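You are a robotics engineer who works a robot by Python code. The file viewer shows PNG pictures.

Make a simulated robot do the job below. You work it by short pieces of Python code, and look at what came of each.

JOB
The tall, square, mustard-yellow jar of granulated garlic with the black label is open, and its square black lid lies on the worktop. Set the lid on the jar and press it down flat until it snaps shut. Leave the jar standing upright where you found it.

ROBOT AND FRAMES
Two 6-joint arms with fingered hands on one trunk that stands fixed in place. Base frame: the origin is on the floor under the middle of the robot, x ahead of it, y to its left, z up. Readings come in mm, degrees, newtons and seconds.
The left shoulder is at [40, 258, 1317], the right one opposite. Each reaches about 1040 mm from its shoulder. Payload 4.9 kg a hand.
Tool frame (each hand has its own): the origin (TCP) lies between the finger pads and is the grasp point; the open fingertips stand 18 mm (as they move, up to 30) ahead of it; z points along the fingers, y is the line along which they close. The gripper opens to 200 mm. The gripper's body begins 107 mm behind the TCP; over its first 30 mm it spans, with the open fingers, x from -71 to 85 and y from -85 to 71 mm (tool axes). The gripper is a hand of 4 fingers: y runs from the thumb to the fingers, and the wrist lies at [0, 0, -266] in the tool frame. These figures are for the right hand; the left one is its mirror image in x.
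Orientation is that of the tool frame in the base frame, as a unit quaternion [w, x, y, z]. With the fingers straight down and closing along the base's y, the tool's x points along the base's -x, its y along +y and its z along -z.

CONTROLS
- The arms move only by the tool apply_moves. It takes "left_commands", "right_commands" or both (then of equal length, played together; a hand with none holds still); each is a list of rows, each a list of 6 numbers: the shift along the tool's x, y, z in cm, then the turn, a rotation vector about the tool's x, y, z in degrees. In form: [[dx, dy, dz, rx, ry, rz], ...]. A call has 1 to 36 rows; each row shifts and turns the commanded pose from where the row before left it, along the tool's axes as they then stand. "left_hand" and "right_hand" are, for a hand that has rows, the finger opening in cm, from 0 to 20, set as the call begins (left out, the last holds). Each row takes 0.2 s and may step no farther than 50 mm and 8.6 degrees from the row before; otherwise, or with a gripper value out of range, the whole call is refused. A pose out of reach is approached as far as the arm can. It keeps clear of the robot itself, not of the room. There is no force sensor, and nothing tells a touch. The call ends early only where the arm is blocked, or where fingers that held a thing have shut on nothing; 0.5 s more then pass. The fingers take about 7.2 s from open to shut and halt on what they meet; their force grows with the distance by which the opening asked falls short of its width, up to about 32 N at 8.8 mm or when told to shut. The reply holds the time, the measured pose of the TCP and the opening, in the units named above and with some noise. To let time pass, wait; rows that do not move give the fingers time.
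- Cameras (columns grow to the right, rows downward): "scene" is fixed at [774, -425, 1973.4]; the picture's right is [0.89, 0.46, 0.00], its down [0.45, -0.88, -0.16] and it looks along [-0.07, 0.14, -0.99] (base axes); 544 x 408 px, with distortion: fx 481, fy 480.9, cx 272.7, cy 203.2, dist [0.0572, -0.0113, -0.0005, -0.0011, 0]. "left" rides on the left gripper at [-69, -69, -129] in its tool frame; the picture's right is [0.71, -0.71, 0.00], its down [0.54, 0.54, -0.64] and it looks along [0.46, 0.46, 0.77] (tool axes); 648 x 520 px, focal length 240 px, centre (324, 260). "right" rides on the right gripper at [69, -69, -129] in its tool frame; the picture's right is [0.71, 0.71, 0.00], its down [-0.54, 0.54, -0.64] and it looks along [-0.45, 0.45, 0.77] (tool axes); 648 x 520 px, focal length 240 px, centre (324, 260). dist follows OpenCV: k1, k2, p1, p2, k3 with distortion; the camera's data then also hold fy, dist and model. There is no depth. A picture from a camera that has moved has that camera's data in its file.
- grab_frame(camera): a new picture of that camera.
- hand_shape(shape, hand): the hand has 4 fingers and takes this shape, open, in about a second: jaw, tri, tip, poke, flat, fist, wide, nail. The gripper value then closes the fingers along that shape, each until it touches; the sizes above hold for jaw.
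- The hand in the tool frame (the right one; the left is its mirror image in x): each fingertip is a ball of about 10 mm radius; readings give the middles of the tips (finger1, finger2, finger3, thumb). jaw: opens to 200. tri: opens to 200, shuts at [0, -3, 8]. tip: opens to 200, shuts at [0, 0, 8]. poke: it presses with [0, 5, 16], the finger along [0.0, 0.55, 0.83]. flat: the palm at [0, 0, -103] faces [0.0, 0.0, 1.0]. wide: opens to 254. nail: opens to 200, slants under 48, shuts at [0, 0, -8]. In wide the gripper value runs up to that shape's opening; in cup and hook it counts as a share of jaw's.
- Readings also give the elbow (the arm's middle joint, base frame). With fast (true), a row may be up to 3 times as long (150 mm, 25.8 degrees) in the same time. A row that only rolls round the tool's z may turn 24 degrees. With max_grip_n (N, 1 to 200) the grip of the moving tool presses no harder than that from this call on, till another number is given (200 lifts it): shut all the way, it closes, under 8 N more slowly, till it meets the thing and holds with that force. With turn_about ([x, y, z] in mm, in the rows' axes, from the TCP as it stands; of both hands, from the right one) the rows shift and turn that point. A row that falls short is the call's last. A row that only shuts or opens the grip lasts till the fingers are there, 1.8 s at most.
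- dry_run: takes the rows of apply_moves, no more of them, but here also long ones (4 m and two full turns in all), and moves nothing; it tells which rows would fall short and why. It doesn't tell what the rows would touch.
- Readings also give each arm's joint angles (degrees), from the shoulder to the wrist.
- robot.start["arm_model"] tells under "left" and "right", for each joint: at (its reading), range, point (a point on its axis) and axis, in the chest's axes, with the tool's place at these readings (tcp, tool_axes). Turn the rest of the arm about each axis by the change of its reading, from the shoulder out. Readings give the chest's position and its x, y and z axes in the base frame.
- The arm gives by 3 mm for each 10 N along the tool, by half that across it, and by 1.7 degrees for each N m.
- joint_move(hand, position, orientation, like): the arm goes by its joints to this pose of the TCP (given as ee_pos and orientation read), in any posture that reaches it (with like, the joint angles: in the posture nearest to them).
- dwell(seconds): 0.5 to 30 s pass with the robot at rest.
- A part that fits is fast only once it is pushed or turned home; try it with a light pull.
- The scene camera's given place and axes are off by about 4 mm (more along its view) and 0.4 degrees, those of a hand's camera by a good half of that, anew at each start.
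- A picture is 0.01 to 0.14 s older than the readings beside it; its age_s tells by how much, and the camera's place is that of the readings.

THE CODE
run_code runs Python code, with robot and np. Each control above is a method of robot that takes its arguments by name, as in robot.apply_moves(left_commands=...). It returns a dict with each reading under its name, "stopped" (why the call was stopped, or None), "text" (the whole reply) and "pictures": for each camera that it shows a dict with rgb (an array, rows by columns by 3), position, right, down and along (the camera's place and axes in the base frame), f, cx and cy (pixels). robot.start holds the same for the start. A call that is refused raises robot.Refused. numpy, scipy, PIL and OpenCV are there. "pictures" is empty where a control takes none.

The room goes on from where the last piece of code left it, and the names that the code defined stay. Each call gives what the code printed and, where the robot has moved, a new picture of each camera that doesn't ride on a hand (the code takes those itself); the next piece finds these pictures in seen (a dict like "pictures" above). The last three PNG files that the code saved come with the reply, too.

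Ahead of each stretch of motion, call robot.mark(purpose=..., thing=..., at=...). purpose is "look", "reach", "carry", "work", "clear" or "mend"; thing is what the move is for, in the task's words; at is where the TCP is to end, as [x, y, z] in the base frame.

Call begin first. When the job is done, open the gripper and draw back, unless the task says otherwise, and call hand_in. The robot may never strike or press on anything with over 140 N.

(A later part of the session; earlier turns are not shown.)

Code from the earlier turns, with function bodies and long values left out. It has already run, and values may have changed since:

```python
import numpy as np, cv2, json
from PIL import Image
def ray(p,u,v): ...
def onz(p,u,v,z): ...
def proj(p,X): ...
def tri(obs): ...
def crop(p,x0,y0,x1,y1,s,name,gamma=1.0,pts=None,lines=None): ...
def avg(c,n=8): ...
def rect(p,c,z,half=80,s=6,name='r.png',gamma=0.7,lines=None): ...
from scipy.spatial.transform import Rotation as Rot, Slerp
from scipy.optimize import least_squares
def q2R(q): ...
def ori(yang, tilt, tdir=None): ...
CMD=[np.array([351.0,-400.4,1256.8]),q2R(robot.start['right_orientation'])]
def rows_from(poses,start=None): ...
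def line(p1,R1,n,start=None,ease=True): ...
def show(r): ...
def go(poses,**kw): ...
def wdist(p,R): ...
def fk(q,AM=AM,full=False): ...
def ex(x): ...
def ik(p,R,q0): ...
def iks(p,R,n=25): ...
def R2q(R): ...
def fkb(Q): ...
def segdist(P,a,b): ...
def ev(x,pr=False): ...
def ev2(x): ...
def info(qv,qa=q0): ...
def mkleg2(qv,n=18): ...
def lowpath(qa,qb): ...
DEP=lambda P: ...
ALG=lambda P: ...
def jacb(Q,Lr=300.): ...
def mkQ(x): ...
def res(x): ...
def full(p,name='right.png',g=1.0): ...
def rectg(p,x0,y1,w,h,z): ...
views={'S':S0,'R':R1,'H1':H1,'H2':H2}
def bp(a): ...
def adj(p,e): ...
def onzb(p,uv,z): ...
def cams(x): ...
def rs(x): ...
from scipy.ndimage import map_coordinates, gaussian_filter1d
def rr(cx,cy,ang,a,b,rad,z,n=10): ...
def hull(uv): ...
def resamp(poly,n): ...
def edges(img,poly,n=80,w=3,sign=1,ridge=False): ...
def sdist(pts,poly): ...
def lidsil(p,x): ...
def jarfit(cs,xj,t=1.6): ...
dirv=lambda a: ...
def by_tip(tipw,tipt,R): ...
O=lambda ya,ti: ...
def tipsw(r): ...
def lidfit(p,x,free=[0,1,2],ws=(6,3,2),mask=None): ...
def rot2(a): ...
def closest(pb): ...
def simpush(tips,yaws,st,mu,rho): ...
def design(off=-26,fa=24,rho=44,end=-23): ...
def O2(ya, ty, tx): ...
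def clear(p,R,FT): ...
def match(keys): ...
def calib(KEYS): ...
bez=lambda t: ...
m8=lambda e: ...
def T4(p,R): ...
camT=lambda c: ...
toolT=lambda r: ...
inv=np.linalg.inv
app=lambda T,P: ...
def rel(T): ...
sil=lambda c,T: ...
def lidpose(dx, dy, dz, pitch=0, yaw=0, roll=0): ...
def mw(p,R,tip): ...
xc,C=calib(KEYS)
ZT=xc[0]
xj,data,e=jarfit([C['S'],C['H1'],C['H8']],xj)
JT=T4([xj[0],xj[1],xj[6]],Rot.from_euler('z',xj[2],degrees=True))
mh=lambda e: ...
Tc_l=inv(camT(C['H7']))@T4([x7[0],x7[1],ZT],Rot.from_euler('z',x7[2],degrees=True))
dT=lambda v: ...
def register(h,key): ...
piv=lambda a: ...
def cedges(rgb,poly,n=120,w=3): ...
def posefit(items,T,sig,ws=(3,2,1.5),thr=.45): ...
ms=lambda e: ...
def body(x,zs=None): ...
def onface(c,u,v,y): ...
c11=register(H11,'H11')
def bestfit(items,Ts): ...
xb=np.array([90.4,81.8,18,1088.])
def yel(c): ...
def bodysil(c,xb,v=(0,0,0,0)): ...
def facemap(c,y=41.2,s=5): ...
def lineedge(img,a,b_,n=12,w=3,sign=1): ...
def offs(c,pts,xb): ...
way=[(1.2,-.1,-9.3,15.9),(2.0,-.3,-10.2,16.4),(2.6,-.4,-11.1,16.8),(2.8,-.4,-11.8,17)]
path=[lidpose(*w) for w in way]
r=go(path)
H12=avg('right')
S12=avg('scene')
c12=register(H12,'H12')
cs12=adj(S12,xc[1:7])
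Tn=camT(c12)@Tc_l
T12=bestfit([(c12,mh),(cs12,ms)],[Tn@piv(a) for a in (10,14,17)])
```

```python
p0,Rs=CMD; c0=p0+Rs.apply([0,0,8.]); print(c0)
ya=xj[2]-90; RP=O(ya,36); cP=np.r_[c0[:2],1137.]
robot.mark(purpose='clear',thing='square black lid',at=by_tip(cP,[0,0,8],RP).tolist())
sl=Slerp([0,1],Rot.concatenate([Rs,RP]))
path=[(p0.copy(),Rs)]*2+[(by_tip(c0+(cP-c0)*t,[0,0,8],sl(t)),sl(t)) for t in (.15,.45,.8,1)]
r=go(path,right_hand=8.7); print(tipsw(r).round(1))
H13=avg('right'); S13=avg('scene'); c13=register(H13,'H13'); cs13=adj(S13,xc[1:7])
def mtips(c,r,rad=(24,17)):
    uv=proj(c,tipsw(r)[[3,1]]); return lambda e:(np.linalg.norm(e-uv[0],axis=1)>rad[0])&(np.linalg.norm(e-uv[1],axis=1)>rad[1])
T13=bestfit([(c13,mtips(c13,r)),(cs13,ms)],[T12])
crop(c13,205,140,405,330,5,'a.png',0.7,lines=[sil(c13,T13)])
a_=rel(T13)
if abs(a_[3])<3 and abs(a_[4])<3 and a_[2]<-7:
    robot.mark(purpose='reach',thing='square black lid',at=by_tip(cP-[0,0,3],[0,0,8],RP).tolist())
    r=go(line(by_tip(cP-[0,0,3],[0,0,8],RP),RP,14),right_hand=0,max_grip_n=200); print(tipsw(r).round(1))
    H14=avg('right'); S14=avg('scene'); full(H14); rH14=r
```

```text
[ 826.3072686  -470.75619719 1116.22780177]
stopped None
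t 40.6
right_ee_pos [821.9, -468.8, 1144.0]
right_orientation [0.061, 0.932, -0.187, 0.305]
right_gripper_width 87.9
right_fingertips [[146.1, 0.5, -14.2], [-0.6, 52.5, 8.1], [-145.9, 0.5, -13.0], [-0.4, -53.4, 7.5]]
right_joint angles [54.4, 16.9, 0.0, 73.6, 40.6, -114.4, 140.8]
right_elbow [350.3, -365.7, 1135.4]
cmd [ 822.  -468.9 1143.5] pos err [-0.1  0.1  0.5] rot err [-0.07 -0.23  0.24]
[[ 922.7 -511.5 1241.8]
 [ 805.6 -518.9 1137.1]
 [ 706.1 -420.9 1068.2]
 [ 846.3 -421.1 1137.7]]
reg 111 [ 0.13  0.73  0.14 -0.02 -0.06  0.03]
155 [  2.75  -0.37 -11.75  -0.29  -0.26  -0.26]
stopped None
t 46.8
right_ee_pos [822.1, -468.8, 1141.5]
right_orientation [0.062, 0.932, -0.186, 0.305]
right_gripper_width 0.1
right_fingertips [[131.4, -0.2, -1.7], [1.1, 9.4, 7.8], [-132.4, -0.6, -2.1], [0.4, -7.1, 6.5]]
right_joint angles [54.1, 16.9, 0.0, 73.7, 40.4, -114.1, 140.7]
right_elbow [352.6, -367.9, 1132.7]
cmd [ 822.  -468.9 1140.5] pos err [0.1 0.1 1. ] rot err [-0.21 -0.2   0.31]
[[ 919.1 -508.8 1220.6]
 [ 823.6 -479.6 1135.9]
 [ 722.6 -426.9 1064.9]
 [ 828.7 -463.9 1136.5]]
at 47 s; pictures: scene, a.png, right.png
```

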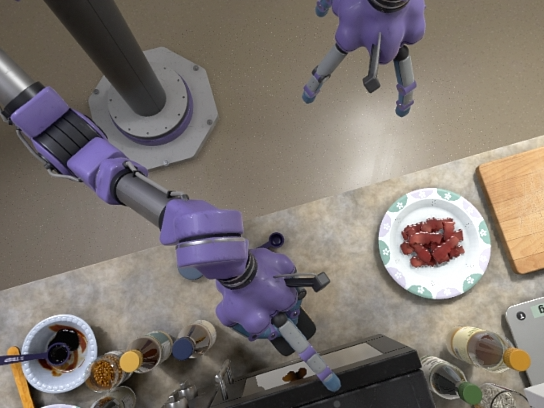

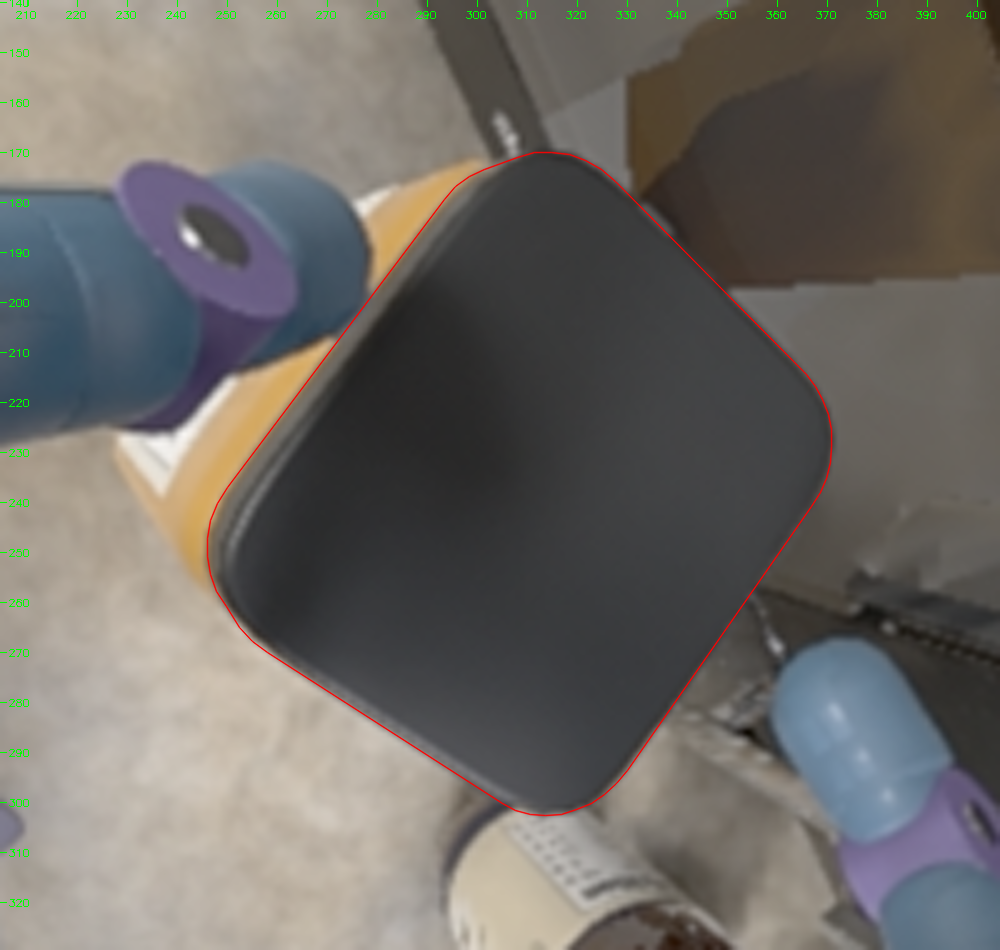

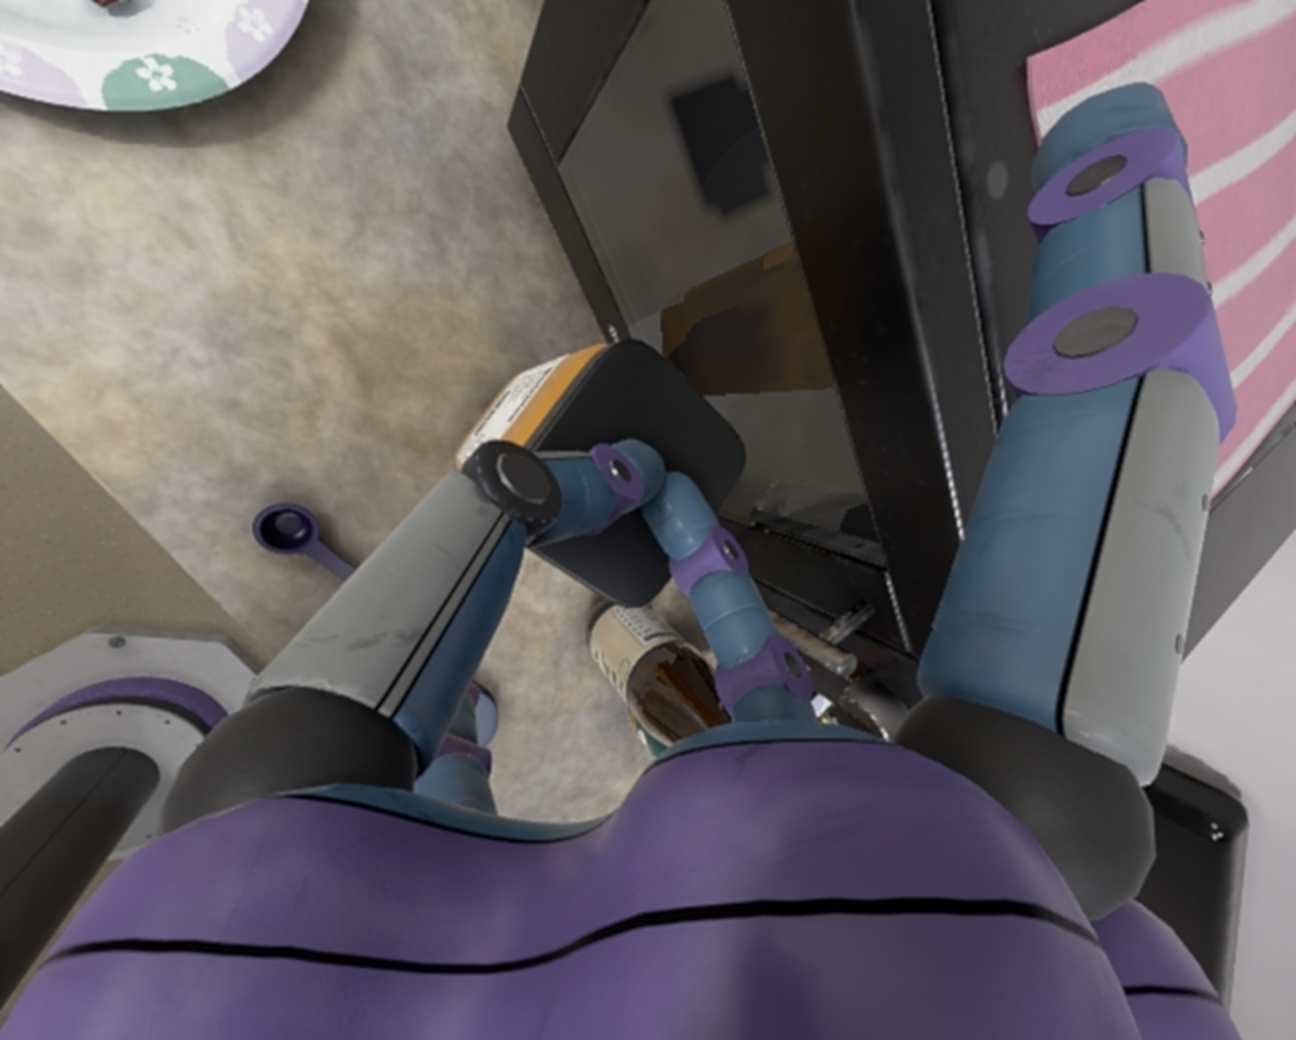

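```python
c14=register(H14,'H14'); cs14=adj(S14,xc[1:7])
mp=lambda e:((e[:,1]<222)|((e[:,0]>358)&(e[:,1]<255))|((e[:,1]>280)&(e[:,0]<332)&(e[:,0]>278)))
ms2=lambda e:((e[:,0]>308)&(e[:,1]>320)&(e[:,1]<339))|((e[:,1]>347)&(e[:,0]<293)&(e[:,0]>276))
T14=bestfit([(c14,mp),(cs14,ms2)],[T13])
uJ=dirv(xj[2]); pP=CMD[0].copy()
def presspose(d): return (pP+uJ*(1.3*min(d,7)/7+0.18*max(d-7,0))-[0,0,d],RP)
def force(r):
    e=RP.inv().apply(np.array(r['right_ee_pos'])-CMD[0]-[.1,.1,.6]); F=RP.apply(e/[.15,.15,.3]); return (JT[:3,:3].T@F).round(0)
def pressto(ds,key):
    r=go([presspose(d) for d in ds]); T=tipsw(r); print(T.round(1)); print('force',force(r),'mw',np.hypot(max(308-DEP(T[0]),0),max(T[0,2]-1177.5,0))-10)
    h=avg('right'); s_=avg('scene'); c=register(h,key); cs=adj(s_,xc[1:7]); Tl=bestfit([(c,mp),(cs,ms2)],[T14,T14@T4([0,0,-2],Rot.identity())])
    crop(c,205,140,405,330,5,'a.png',0.7,lines=[sil(c,Tl),bodysil(c,xb,(2.7,2.7,-.4,-.4))]); return r,Tl
robot.mark(purpose='work',thing='square black lid',at=presspose(22)[0].tolist())
r,T15=pressto([2,5,7.5,10,12,14,16],'H15')
```

```text
reg 108 [-0.   -0.17  0.5   0.03 -0.04 -0.02]
112 [  2.37  -0.14 -11.24   0.2   -0.47  -0.39]
stopped None
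t 48.6
right_ee_pos [825.7, -467.8, 1137.4]
right_orientation [0.06, 0.93, -0.186, 0.312]
right_gripper_width 0.1
right_fingertips [[116.3, 0.2, 5.5], [0.6, 8.4, 6.9], [-116.0, -0.6, 5.2], [-0.4, -3.5, 5.5]]
right_joint angles [53.3, 17.0, 0.0, 74.0, 39.8, -112.1, 140.0]
right_elbow [347.8, -367.1, 1133.5]
cmd [ 824.7 -470.1 1124.5] pos err [ 1.   2.3 12.9] rot err [-0.17 -1.06  0.38]
[[ 914.3 -505.1 1203.1]
 [ 826.8 -477.3 1132.2]
 [ 743.4 -432.7 1063.4]
 [ 829.8 -465.7 1132.8]]
force [20. 16. 55.] mw 16.173094687749508
reg 103 [ 0.07 -0.75 -0.35  0.09 -0.02 -0.03]
118 [  3.62  -1.66 -13.1   -0.52  -0.38  -0.17]
116 [  3.63  -1.66 -13.11  -0.55  -0.41  -0.22]
at 49 s; pictures: scene, a.png
```

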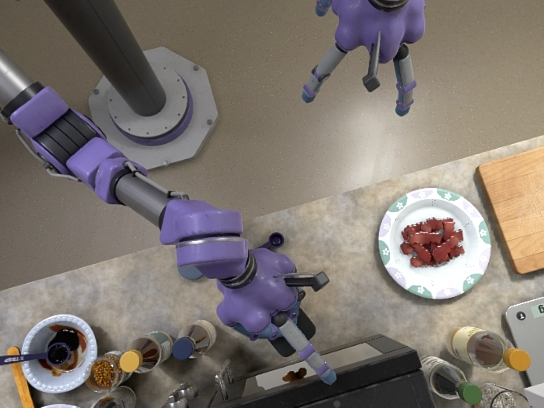

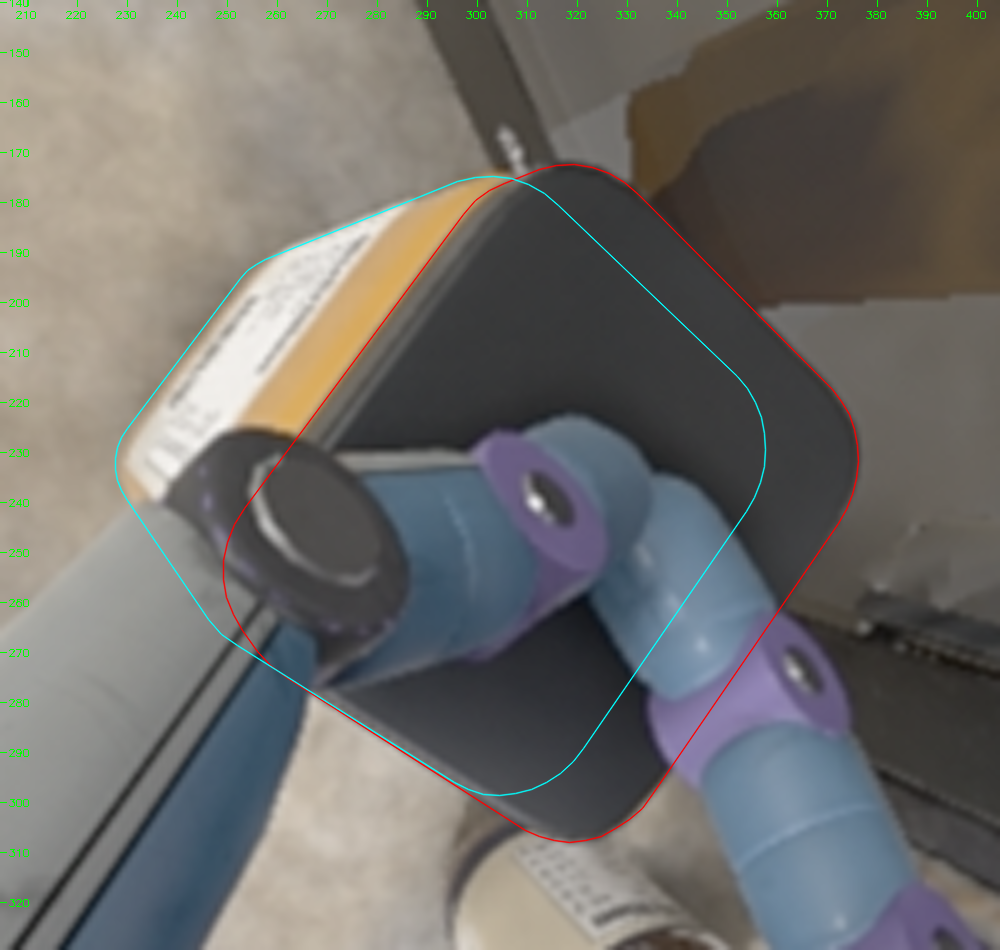

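```python
p16=CMD[0].copy()
def presspose(d): return (p16-[0,0,d-16]+0.08*(d-16)*dirv(xj[2]+90),RP)
r,T16=pressto([18,20,21,21],'H16')
```

```text
stopped None
t 49.5
right_ee_pos [825.8, -467.6, 1137.2]
right_orientation [0.06, 0.929, -0.187, 0.315]
right_gripper_width 0.1
right_fingertips [[116.3, 0.2, 5.5], [1.3, 8.8, 7.2], [-116.0, -0.6, 5.2], [-0.4, -3.5, 5.5]]
right_joint angles [53.0, 17.0, 0.0, 74.3, 39.4, -111.6, 139.9]
right_elbow [345.3, -366.0, 1131.4]
cmd [ 824.8 -469.7 1119.5] pos err [ 1.   2.1 17.7] rot err [-0.2  -1.42  0.28]
[[ 913.9 -505.  1203.4]
 [ 827.4 -477.8 1132.2]
 [ 744.1 -432.3 1062.6]
 [ 829.9 -465.5 1132.6]]
force [27. 15. 77.] mw 16.615079476417762
reg 102 [-0.03  0.2  -0.74 -0.04 -0.07 -0.04]
111 [  3.86  -1.6  -13.18  -0.37  -0.45  -0.04]
111 [  3.86  -1.6  -13.17  -0.35  -0.44  -0.05]
at 50 s; pictures: scene, a.png
```

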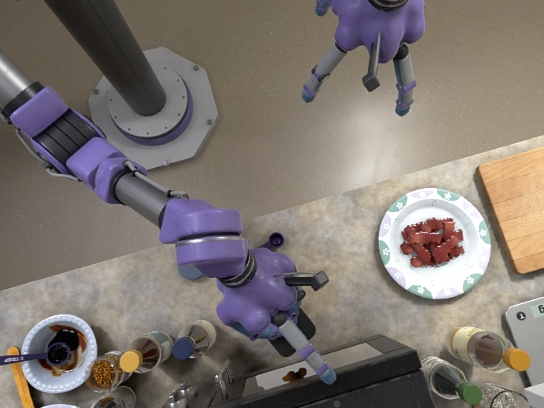

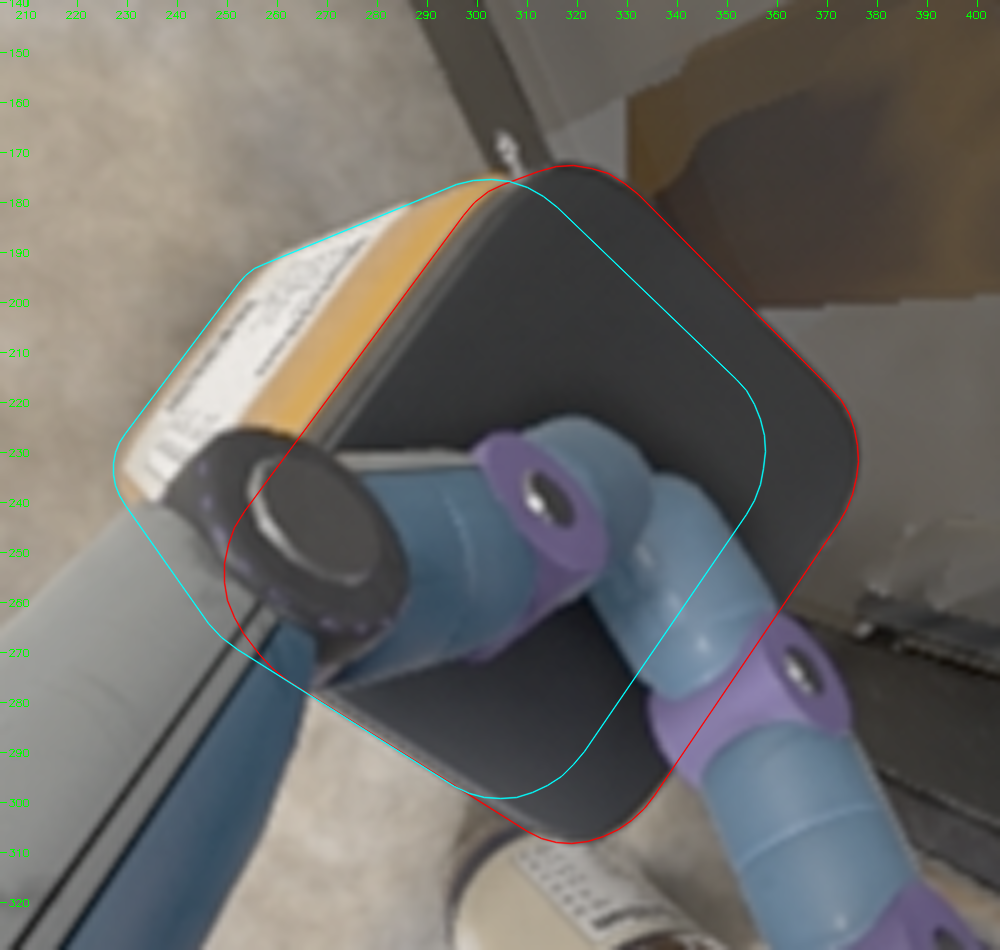

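```python
robot.mark(purpose='clear',thing='square black lid',at=(pP+[1.5,-1,5]).tolist())
r=go(line(pP+[1.8,-1.0,2.5],RP,5))
cL=T16[:3,3].copy(); RQ=O(xj[2]-90,41); pQ=by_tip([cL[0],cL[1],1138],[0,0,8],RQ)
robot.mark(purpose='reach',thing='square black lid',at=(pQ-[0,0,22]).tolist())
r=go(line(pQ,RQ,14),right_hand=8.9); print(tipsw(r).round(1))
def look(key,r,Ts):
    h=avg('right'); s_=avg('scene'); c=register(h,key); cs=adj(s_,xc[1:7]); C['S'+key]=cs
    Tl=bestfit([(c,mtips(c,r)),(cs,ms)],Ts); crop(c,205,140,405,330,5,'a.png',0.7,lines=[sil(c,Tl)]); return Tl
T17=look('H17',r,[T16,T14]); full(C['H17'])
```

```text
stopped None
t 50.9
right_ee_pos [824.1, -469.3, 1143.4]
right_orientation [0.061, 0.932, -0.186, 0.305]
right_gripper_width 0.1
right_fingertips [[116.3, 0.2, 5.5], [1.3, 8.8, 7.2], [-116.0, -0.6, 5.2], [-0.4, -3.5, 5.5]]
right_joint angles [54.5, 17.0, 0.0, 73.2, 40.4, -113.9, 140.4]
right_elbow [349.0, -369.3, 1136.8]
cmd [ 823.8 -469.9 1143. ] pos err [0.3 0.6 0.4] rot err [-0.11 -0.22  0.34]
stopped None
t 53.9
right_ee_pos [824.4, -472.6, 1144.4]
right_orientation [0.07, 0.919, -0.183, 0.342]
right_gripper_width 90.4
right_fingertips [[146.1, -0.2, -12.7], [0.5, 53.8, 8.3], [-146.3, -0.2, -12.5], [-0.1, -54.4, 8.1]]
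right_joint angles [50.9, 17.4, 0.0, 77.9, 37.4, -109.2, 138.8]
right_elbow [335.4, -368.9, 1115.2]
cmd [ 823.4 -472.4 1144. ] pos err [ 1.  -0.2  0.4] rot err [-0.13  0.2   0.32]
[[ 919.  -511.3 1249.6]
 [ 809.1 -524.5 1138.6]
 [ 714.7 -427.  1058.1]
 [ 850.1 -424.4 1138. ]]
reg 95 [ 0.07  0.62  0.37 -0.   -0.02  0.11]
146 [  3.4   -1.89 -12.99  -0.78  -0.19  -0.45]
144 [  3.39  -1.88 -12.96  -0.73  -0.14  -0.47]
at 54 s; pictures: scene, a.png, right.png
```

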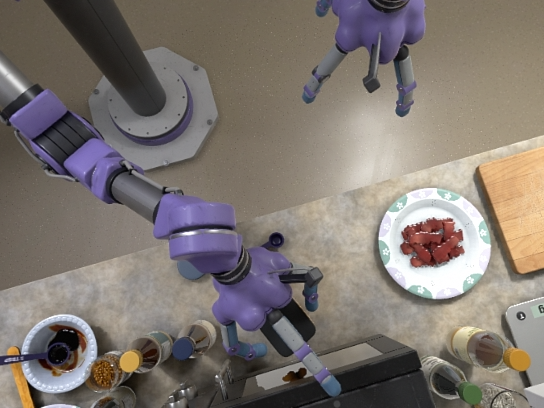

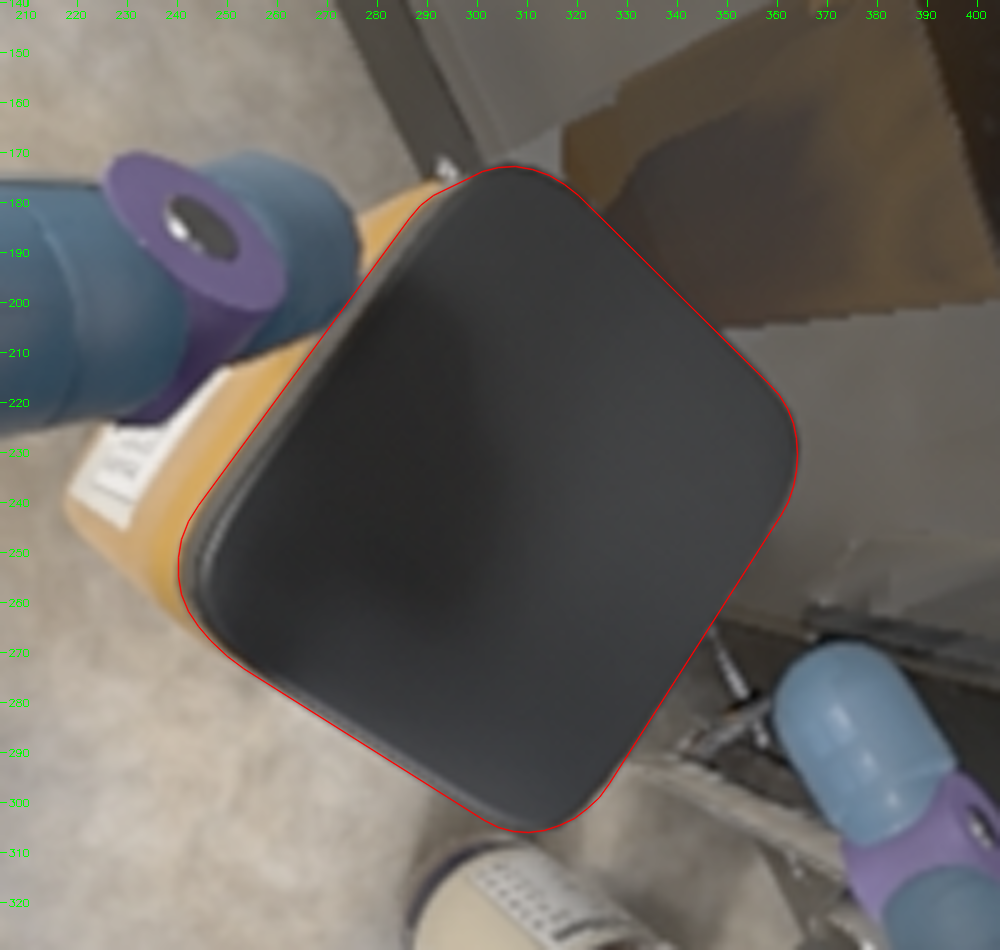

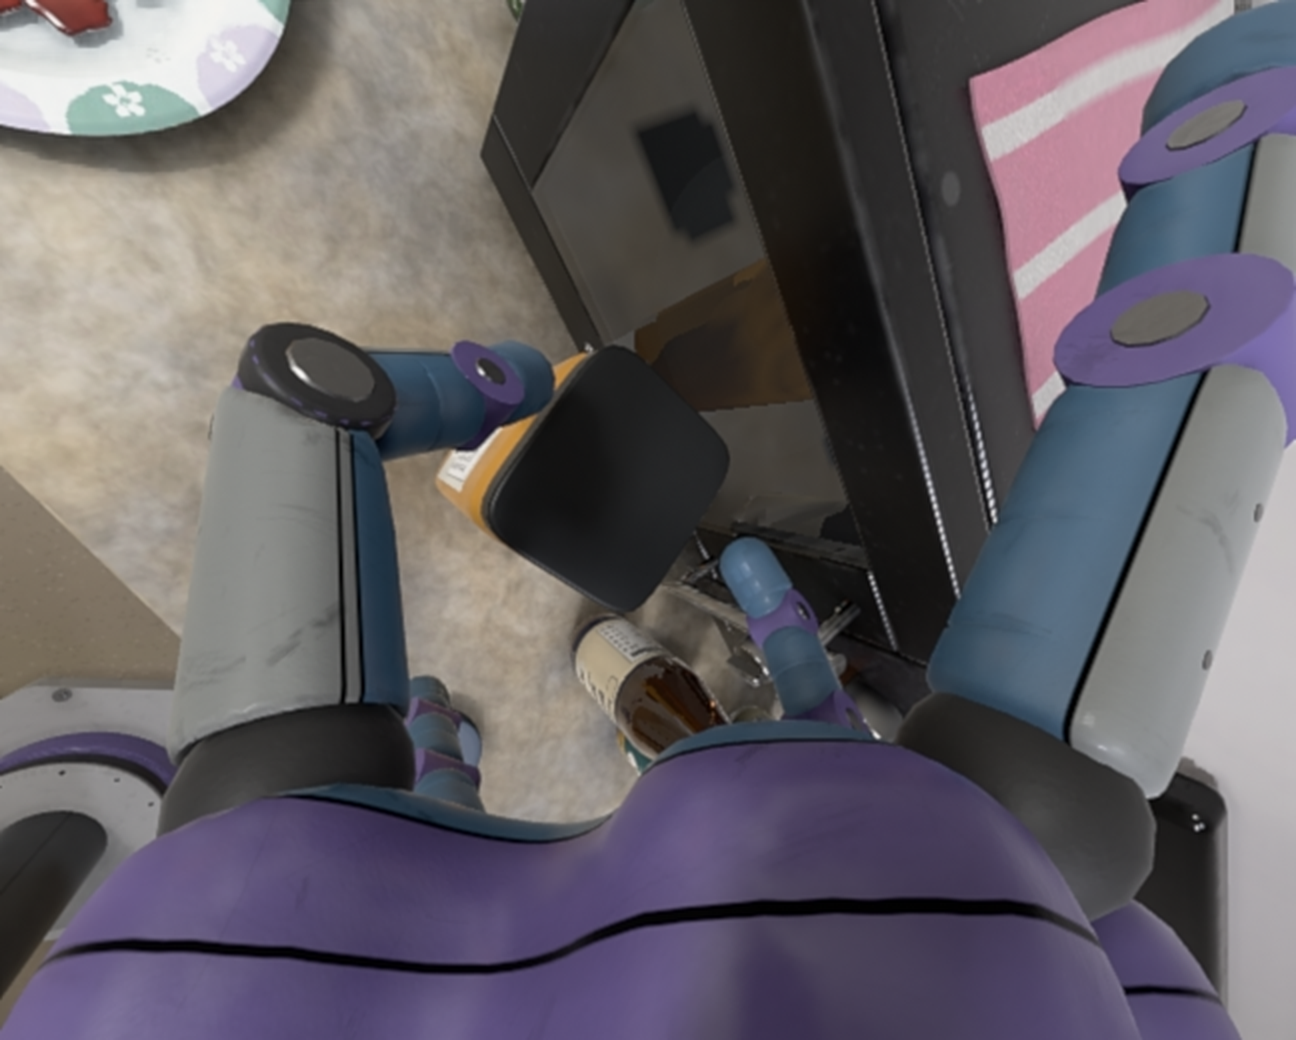

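```python
cL=T17[:3,3]+1.4*dirv(xj[2]+90)-0.8*uJ; RQ=O(xj[2]-90,44); pQ=by_tip([cL[0],cL[1],1114.5],[0,0,8],RQ)
print(mw(pQ-[0,0,3.5],RQ,[114.6,0,6.8]))
robot.mark(purpose='reach',thing='square black lid',at=pQ.tolist())
r=go(line(pQ,RQ,5))
robot.mark(purpose='work',thing='square black lid',at=(pQ+[0,0,4]).tolist())
r=go([(pQ,RQ)],right_hand=6.5,max_grip_n=3); print(tipsw(r).round(1))
T18=look('H18',r,[T17]); r18=r
```

```text
9.712684656386553
stopped None
t 55.4
right_ee_pos [824.1, -470.4, 1119.2]
right_orientation [0.074, 0.91, -0.183, 0.366]
right_gripper_width 90.4
right_fingertips [[146.1, -0.2, -12.7], [0.5, 53.8, 8.3], [-146.3, -0.2, -12.5], [-0.1, -54.4, 8.1]]
right_joint angles [46.2, 17.5, 0.0, 80.8, 34.1, -103.0, 137.3]
right_elbow [318.6, -368.1, 1092.3]
cmd [ 822.4 -470.7 1120.3] pos err [ 1.7  0.3 -1.1] rot err [0.03 0.17 0.16]
stopped None
t 56.3
right_ee_pos [823.8, -470.6, 1118.9]
right_orientation [0.074, 0.91, -0.183, 0.366]
right_gripper_width 76.1
right_fingertips [[139.2, -0.5, -6.9], [-0.8, 47.8, 8.4], [-137.0, 0.1, -5.9], [0.3, -48.1, 7.9]]
right_joint angles [46.2, 17.6, 0.0, 80.9, 34.2, -103.0, 137.3]
right_elbow [320.2, -368.4, 1094.7]
cmd [ 822.4 -470.7 1120.3] pos err [ 1.4  0.1 -1.4] rot err [0.03 0.17 0.16]
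[[ 912.2 -507.1 1220.3]
 [ 810.1 -516.7 1112.3]
 [ 728.8 -430.9 1028.3]
 [ 847.6 -428.4 1113.4]]
reg 74 [-0.51  0.39  0.17 -0.   -0.13 -0.05]
147 [  3.66  -0.95 -12.82  -0.62  -0.16  -0.38]
at 56 s; pictures: scene, a.png
```

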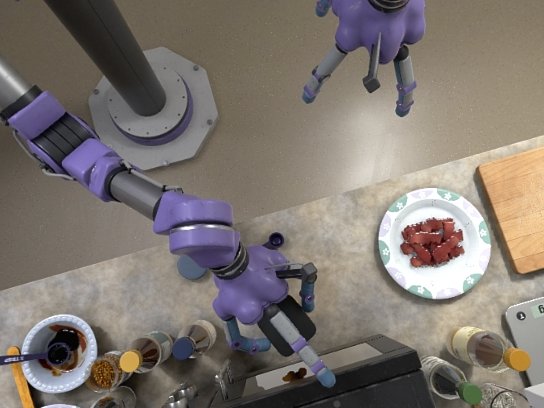

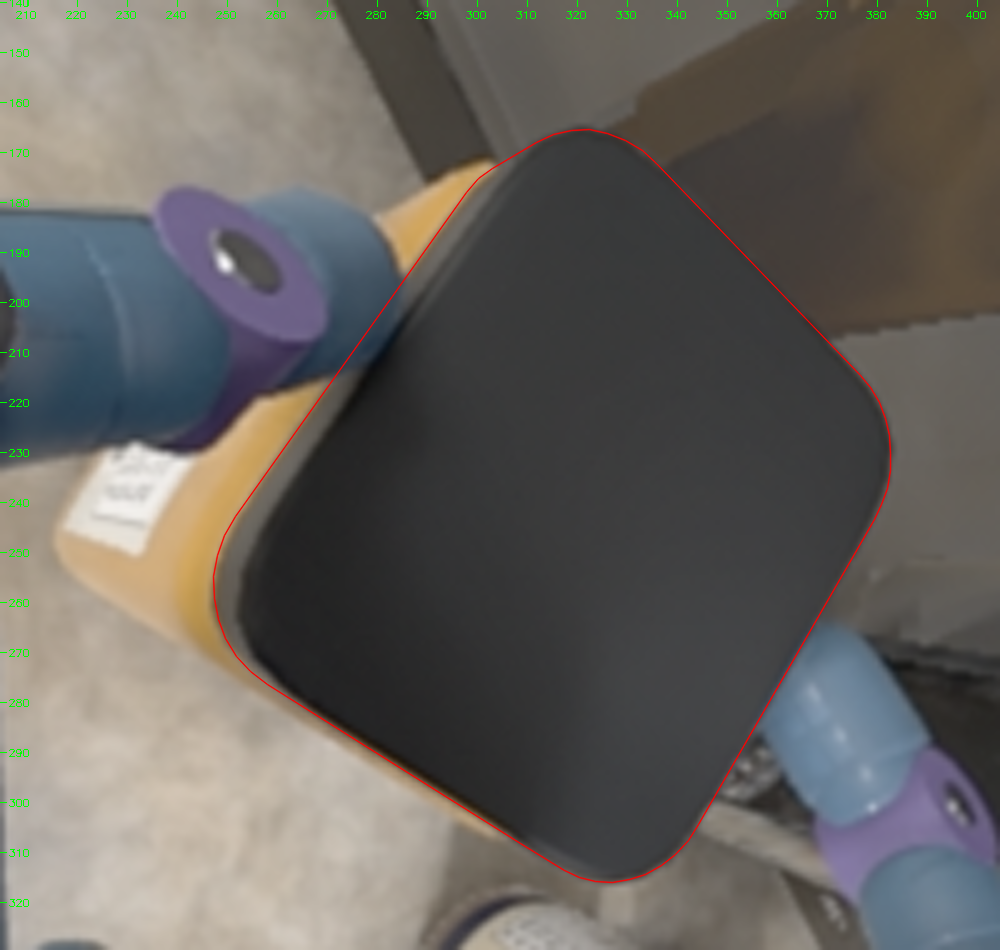

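```python
r=go(line(pQ+[0,0,5],RQ,4)); print(tipsw(r).round(1))
T19=look('H19',r,[T18,T18@T4([0,0,5],Rot.identity())])
a=C['H18']['rgb'][140:330,205:405]; b_=C['H19']['rgb'][140:330,205:405]
im=np.vstack([np.hstack([a,b_]),np.hstack([np.clip(128+4*(b_*a.mean()/b_.mean()-a),0,255),np.dstack([a.mean(2),b_.mean(2),b_.mean(2)])])])
Image.fromarray(cv2.resize(im.astype(np.uint8),None,fx=3.3,fy=3.3,interpolation=cv2.INTER_CUBIC)).save('b.png')
def shift(x0,y0,x1,y1):
    A=C['H18']['rgb'][...,2].astype(np.float32);B_=C['H19']['rgb'][...,2].astype(np.float32)
    Wm=np.array([[1,0,x0],[0,1,y0]],np.float32); _,Wm=cv2.findTransformECC(A[y0:y1,x0:x1].copy(),B_,Wm,cv2.MOTION_TRANSLATION,(3,100,1e-5),None,1); return (Wm[:,2]-[x0,y0]).round(2)
X=app(JT,onface(C['H18'],233,250,39.)[None])
print('label shift seen',shift(222,235,242,256),'expected if the jar stayed',(proj(C['H19'],X)-proj(C['H18'],X)).round(2))
X=app(T18,np.array([[-39,-34,15.]]))
print('lid shift seen',shift(316,304,340,319),'expected if the lid stayed',(proj(C['H19'],X)-proj(C['H18'],X)).round(2))
```

```text
stopped None
t 57.6
right_ee_pos [823.5, -470.5, 1122.8]
right_orientation [0.074, 0.91, -0.183, 0.366]
right_gripper_width 74.9
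right_fingertips [[132.1, 0.5, -3.0], [-1.0, 47.9, 8.9], [-130.2, -0.3, -1.2], [0.3, -48.1, 7.9]]
right_joint angles [46.5, 17.6, 0.0, 80.8, 34.3, -103.4, 137.4]
right_elbow [318.6, -371.2, 1094.9]
cmd [ 822.4 -470.7 1125.3] pos err [ 1.1  0.2 -2.5] rot err [0.03 0.17 0.16]
[[ 909.3 -507.  1216.4]
 [ 810.  -516.8 1115.7]
 [ 736.2 -433.6 1033.5]
 [ 847.3 -428.3 1117.3]]
reg 69 [-0.01 -0.28  0.81  0.02 -0.    0.05]
142 [  3.78  -0.98 -10.38  -0.38  -0.23  -0.69]
140 [  3.78  -0.97 -10.35  -0.34  -0.22  -0.7 ]
label shift seen [ 0.1  -0.35] expected if the jar stayed [[-0.52  0.01]]
lid shift seen [-0.76 -0.23] expected if the lid stayed [[-2.22 -1.15]]
at 58 s; pictures: scene, a.png, b.png
```

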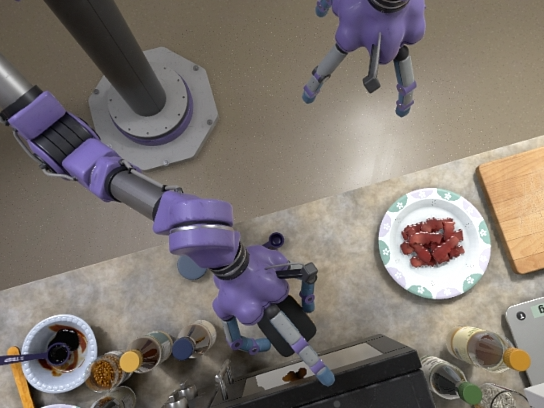

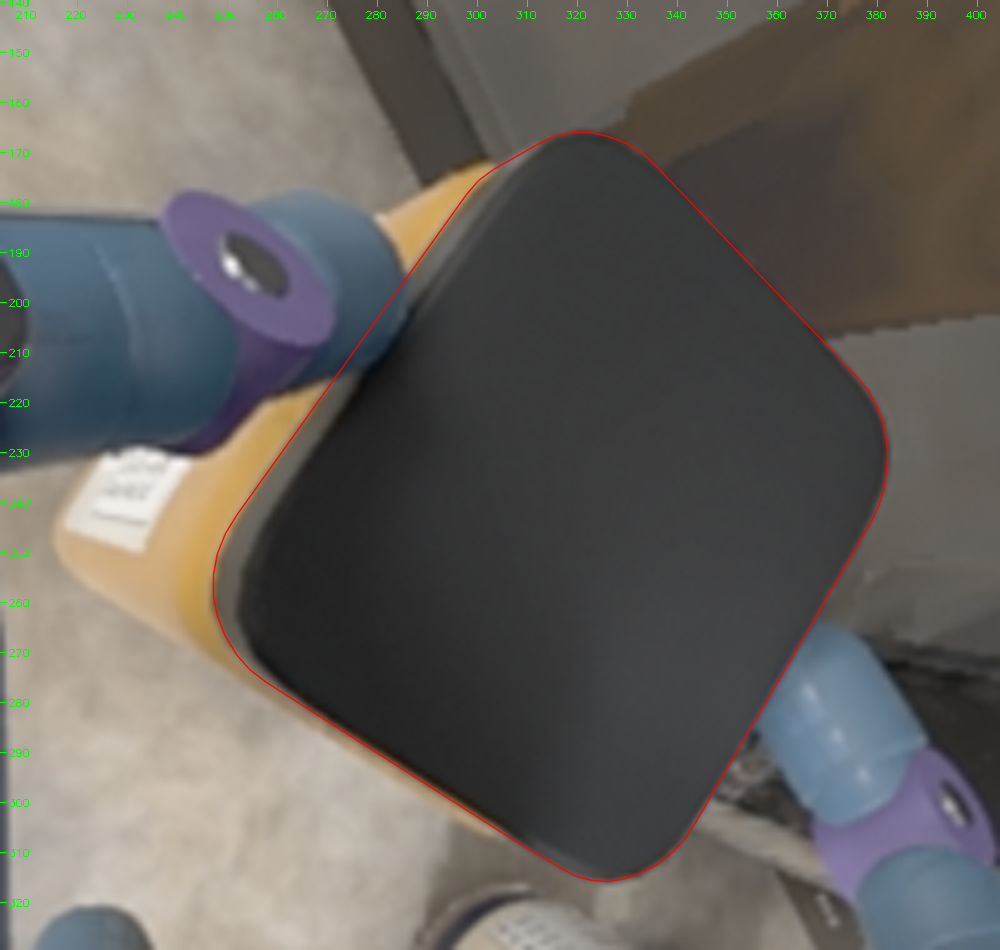

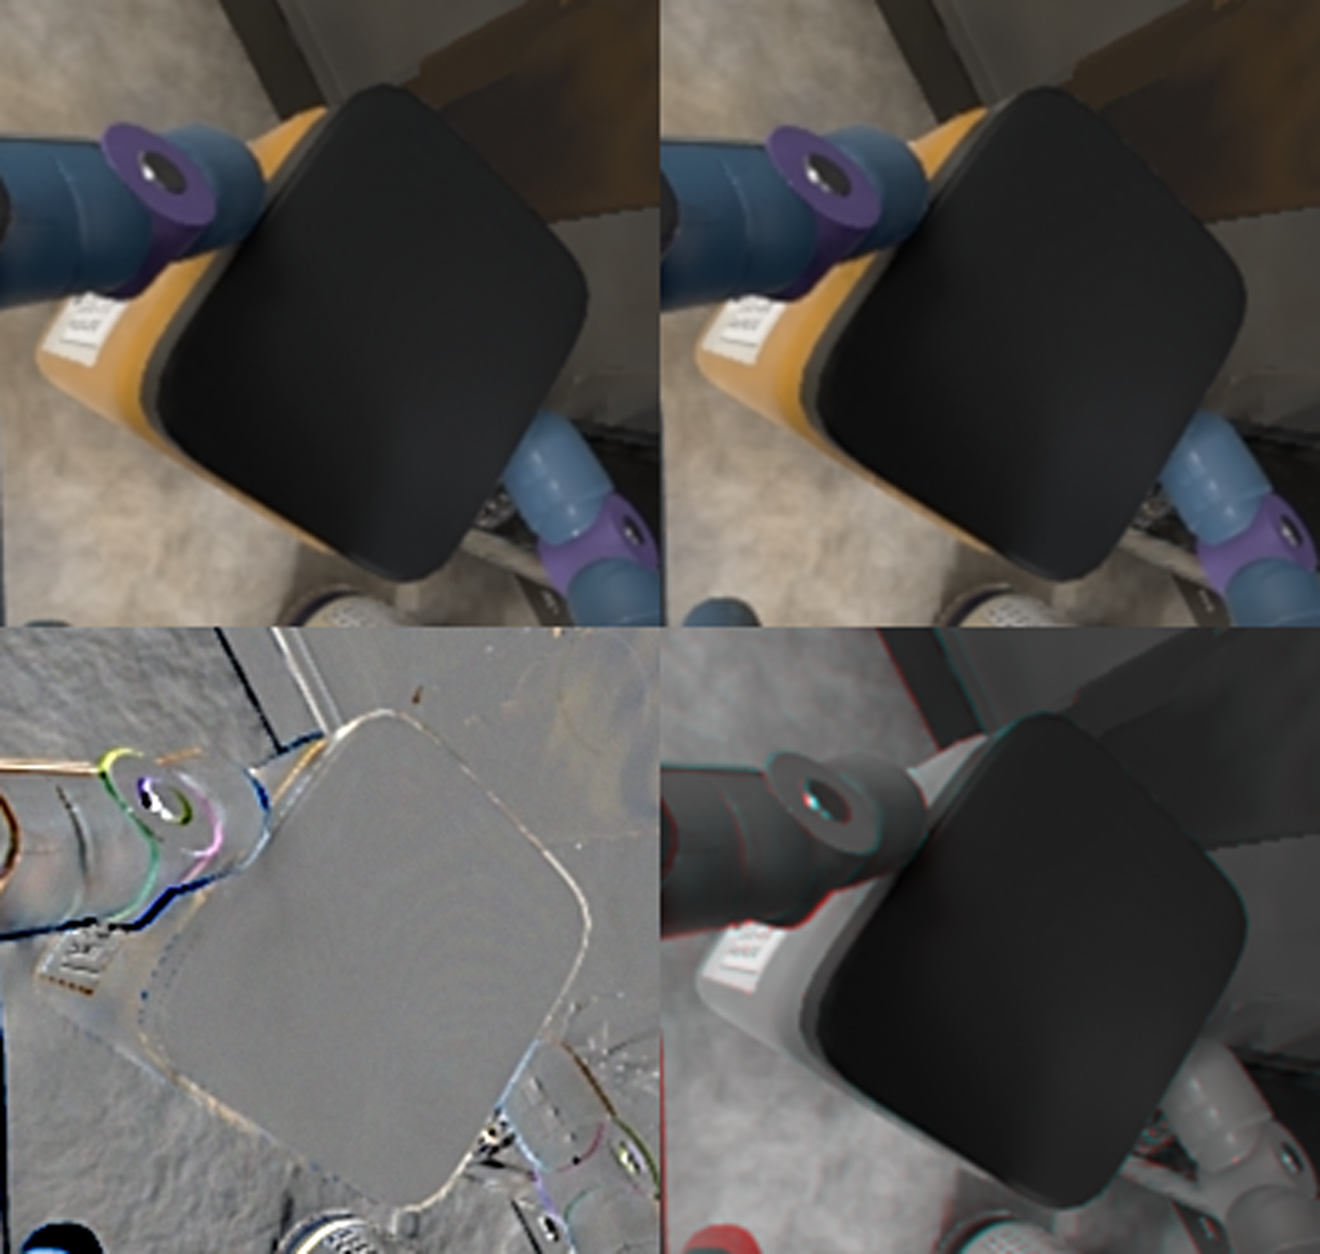

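```python
for k in ['H18','H19']:
    pts=lineedge(yel(C[k]),(286,179.5),(299,173),10); print(k,pts.mean(0).round(2))
    if k=='H18': m18=pts.mean(0)
X=app(JT,onface(C['H18'],*m18,36.)[None]); print(app(inv(JT),X))
nn=np.array([-6.5,-13.])/np.hypot(6.5,13)
print('seen',(pts.mean(0)-m18)@nn,'if stayed',(proj(C['H19'],X)[0]-m18)@nn,'if lifted with the lid',(proj(C['H19'],X+[0,0,2.45])[0]-m18)@nn)
```

```text
H18 [292.23 175.71]
H19 [292.24 175.72]
[[ 43.98296107  36.         -44.57090207]]
seen -0.010000000000015935 if stayed -0.36501000830031555 if lifted with the lid -0.2885377784972198
at 58 s; pictures: none, as the robot has not moved
```

```python
def prof(c,Tl):
    # picture sampled on the lid's foot plane: along the lid's y, averaged over a strip near its near end
    ys=np.arange(30,62,.1); out=[]
    for x in np.arange(-30,-22,1.):
        uv=proj(c,app(Tl,np.c_[np.full(len(ys),x),ys,np.zeros(len(ys))])); out.append(uv)
    return ys,np.array(out)
ys,UV=prof(C['H18'],T18); res_={}
for k in ['H18','H19']:
    pr=np.array([map_coordinates(C[k]['rgb'][...,ch],[UV[...,1],UV[...,0]],order=3).mean(0) for ch in range(3)])
    def cen(sig,lo,hi):
        g=gaussian_filter1d(sig,4,order=1); m=(ys>lo)&(ys<hi); i=np.where(m)[0][g[m].argmax()]; w=np.maximum(g[i-10:i+11],0)**2; return (ys[i-10:i+11]*w).sum()/w.sum()
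    res_[k]=(cen(pr[0]-pr[2],36,42),cen(pr[2],46,53)); print(k,'lid foot %.2f label top %.2f gap %.2f'%(*res_[k],res_[k][1]-res_[k][0]))
def pred(c,Tl,dzj):
    P_=np.array([app(Tl,np.array([[-26,38.7,0.]]))[0],app(T18,np.array([[-22,41.,-40.5+dzj]]))[0]]); uv=proj(c,P_)
    W=app(inv(T18),onzb(C['H18'],uv,T18[2,3])); return round(W[1,1]-W[0,1],2)
Tl=T18@T4([0,0,2.45],Rot.identity())
print('predicted gap: before',pred(C['H18'],T18,0),'jar stayed',pred(C['H19'],Tl,0),'jar came along',pred(C['H19'],Tl,2.45))
print('camera rise',C['H19']['position']-C['H18']['position'],views['H19']['position']-views['H18']['position'])
```

```text
H18 lid foot 38.50 label top 46.78 gap 8.29
H19 lid foot 38.52 label top 46.95 gap 8.43
predicted gap: before 7.79 jar stayed 8.02 jar came along 7.76
camera rise [0.06120012 0.18140512 3.33584442] [-0.7  0.8  3.7]
at 58 s; pictures: none, as the robot has not moved
```

```python
robot.mark(purpose='work',thing='square black lid',at=(pQ+[0,0,12]).tolist())
r=go([(CMD[0].copy(),RQ)]+line(pQ+[0,0,12],RQ,4),right_hand=6.0,max_grip_n=10); print(tipsw(r).round(1))
T20=look('H20',r,[T19,T19@T4([0,0,7],Rot.identity())])
a=C['H18']['rgb'][140:330,205:405]; b_=C['H20']['rgb'][140:330,205:405]
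Image.fromarray(cv2.resize(np.hstack([a,b_]).astype(np.uint8),None,fx=4,fy=4,interpolation=cv2.INTER_CUBIC)).save('b.png')
for k in ['H18','H19','H20']:
    pr=np.array([map_coordinates(C[k]['rgb'][...,ch],[UV[...,1],UV[...,0]],order=3).mean(0) for ch in range(3)])
    a1,a2=cen(pr[0]-pr[2],36,42),cen(pr[2],45,53); print(k,round(a1,2),round(a2,2),round(a2-a1,2))
dz=T20[2,3]-T18[2,3]; Tl=T18@T4([0,0,dz],Rot.identity())
print('rise',dz,'predicted gap: before',pred(C['H18'],T18,0),'jar stayed',pred(C['H20'],Tl,0),'jar came along',pred(C['H20'],Tl,dz))
```

```text
stopped None
t 59.3
right_ee_pos [824.8, -470.5, 1129.9]
right_orientation [0.074, 0.91, -0.182, 0.366]
right_gripper_width 74.5
right_fingertips [[115.9, -0.2, 5.8], [-0.3, 47.1, 7.6], [-115.3, -0.7, 5.9], [-0.1, -47.3, 7.3]]
right_joint angles [47.4, 17.5, 0.0, 80.7, 34.7, -104.4, 137.7]
right_elbow [323.3, -370.8, 1102.0]
cmd [ 822.4 -470.7 1132.3] pos err [ 2.4  0.2 -2.4] rot err [-0.01  0.18  0.27]
[[ 905.8 -504.  1206. ]
 [ 811.3 -515.9 1124.3]
 [ 752.  -439.5 1045.8]
 [ 847.6 -428.8 1124.5]]
reg 66 [-0.09 -0.24  0.29  0.04 -0.05 -0.12]
139 [ 3.99 -0.25 -1.69 -0.46 -0.25 -0.52]
139 [ 3.99 -0.24 -1.67 -0.45 -0.22 -0.53]
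H18 38.5 46.78 8.29
H19 38.52 46.95 8.43
H20 38.39 46.84 8.45
rise 11.13293587347971 predicted gap: before 7.79 jar stayed 9.16 jar came along 7.98
at 60 s; pictures: scene, a.png, b.png
```

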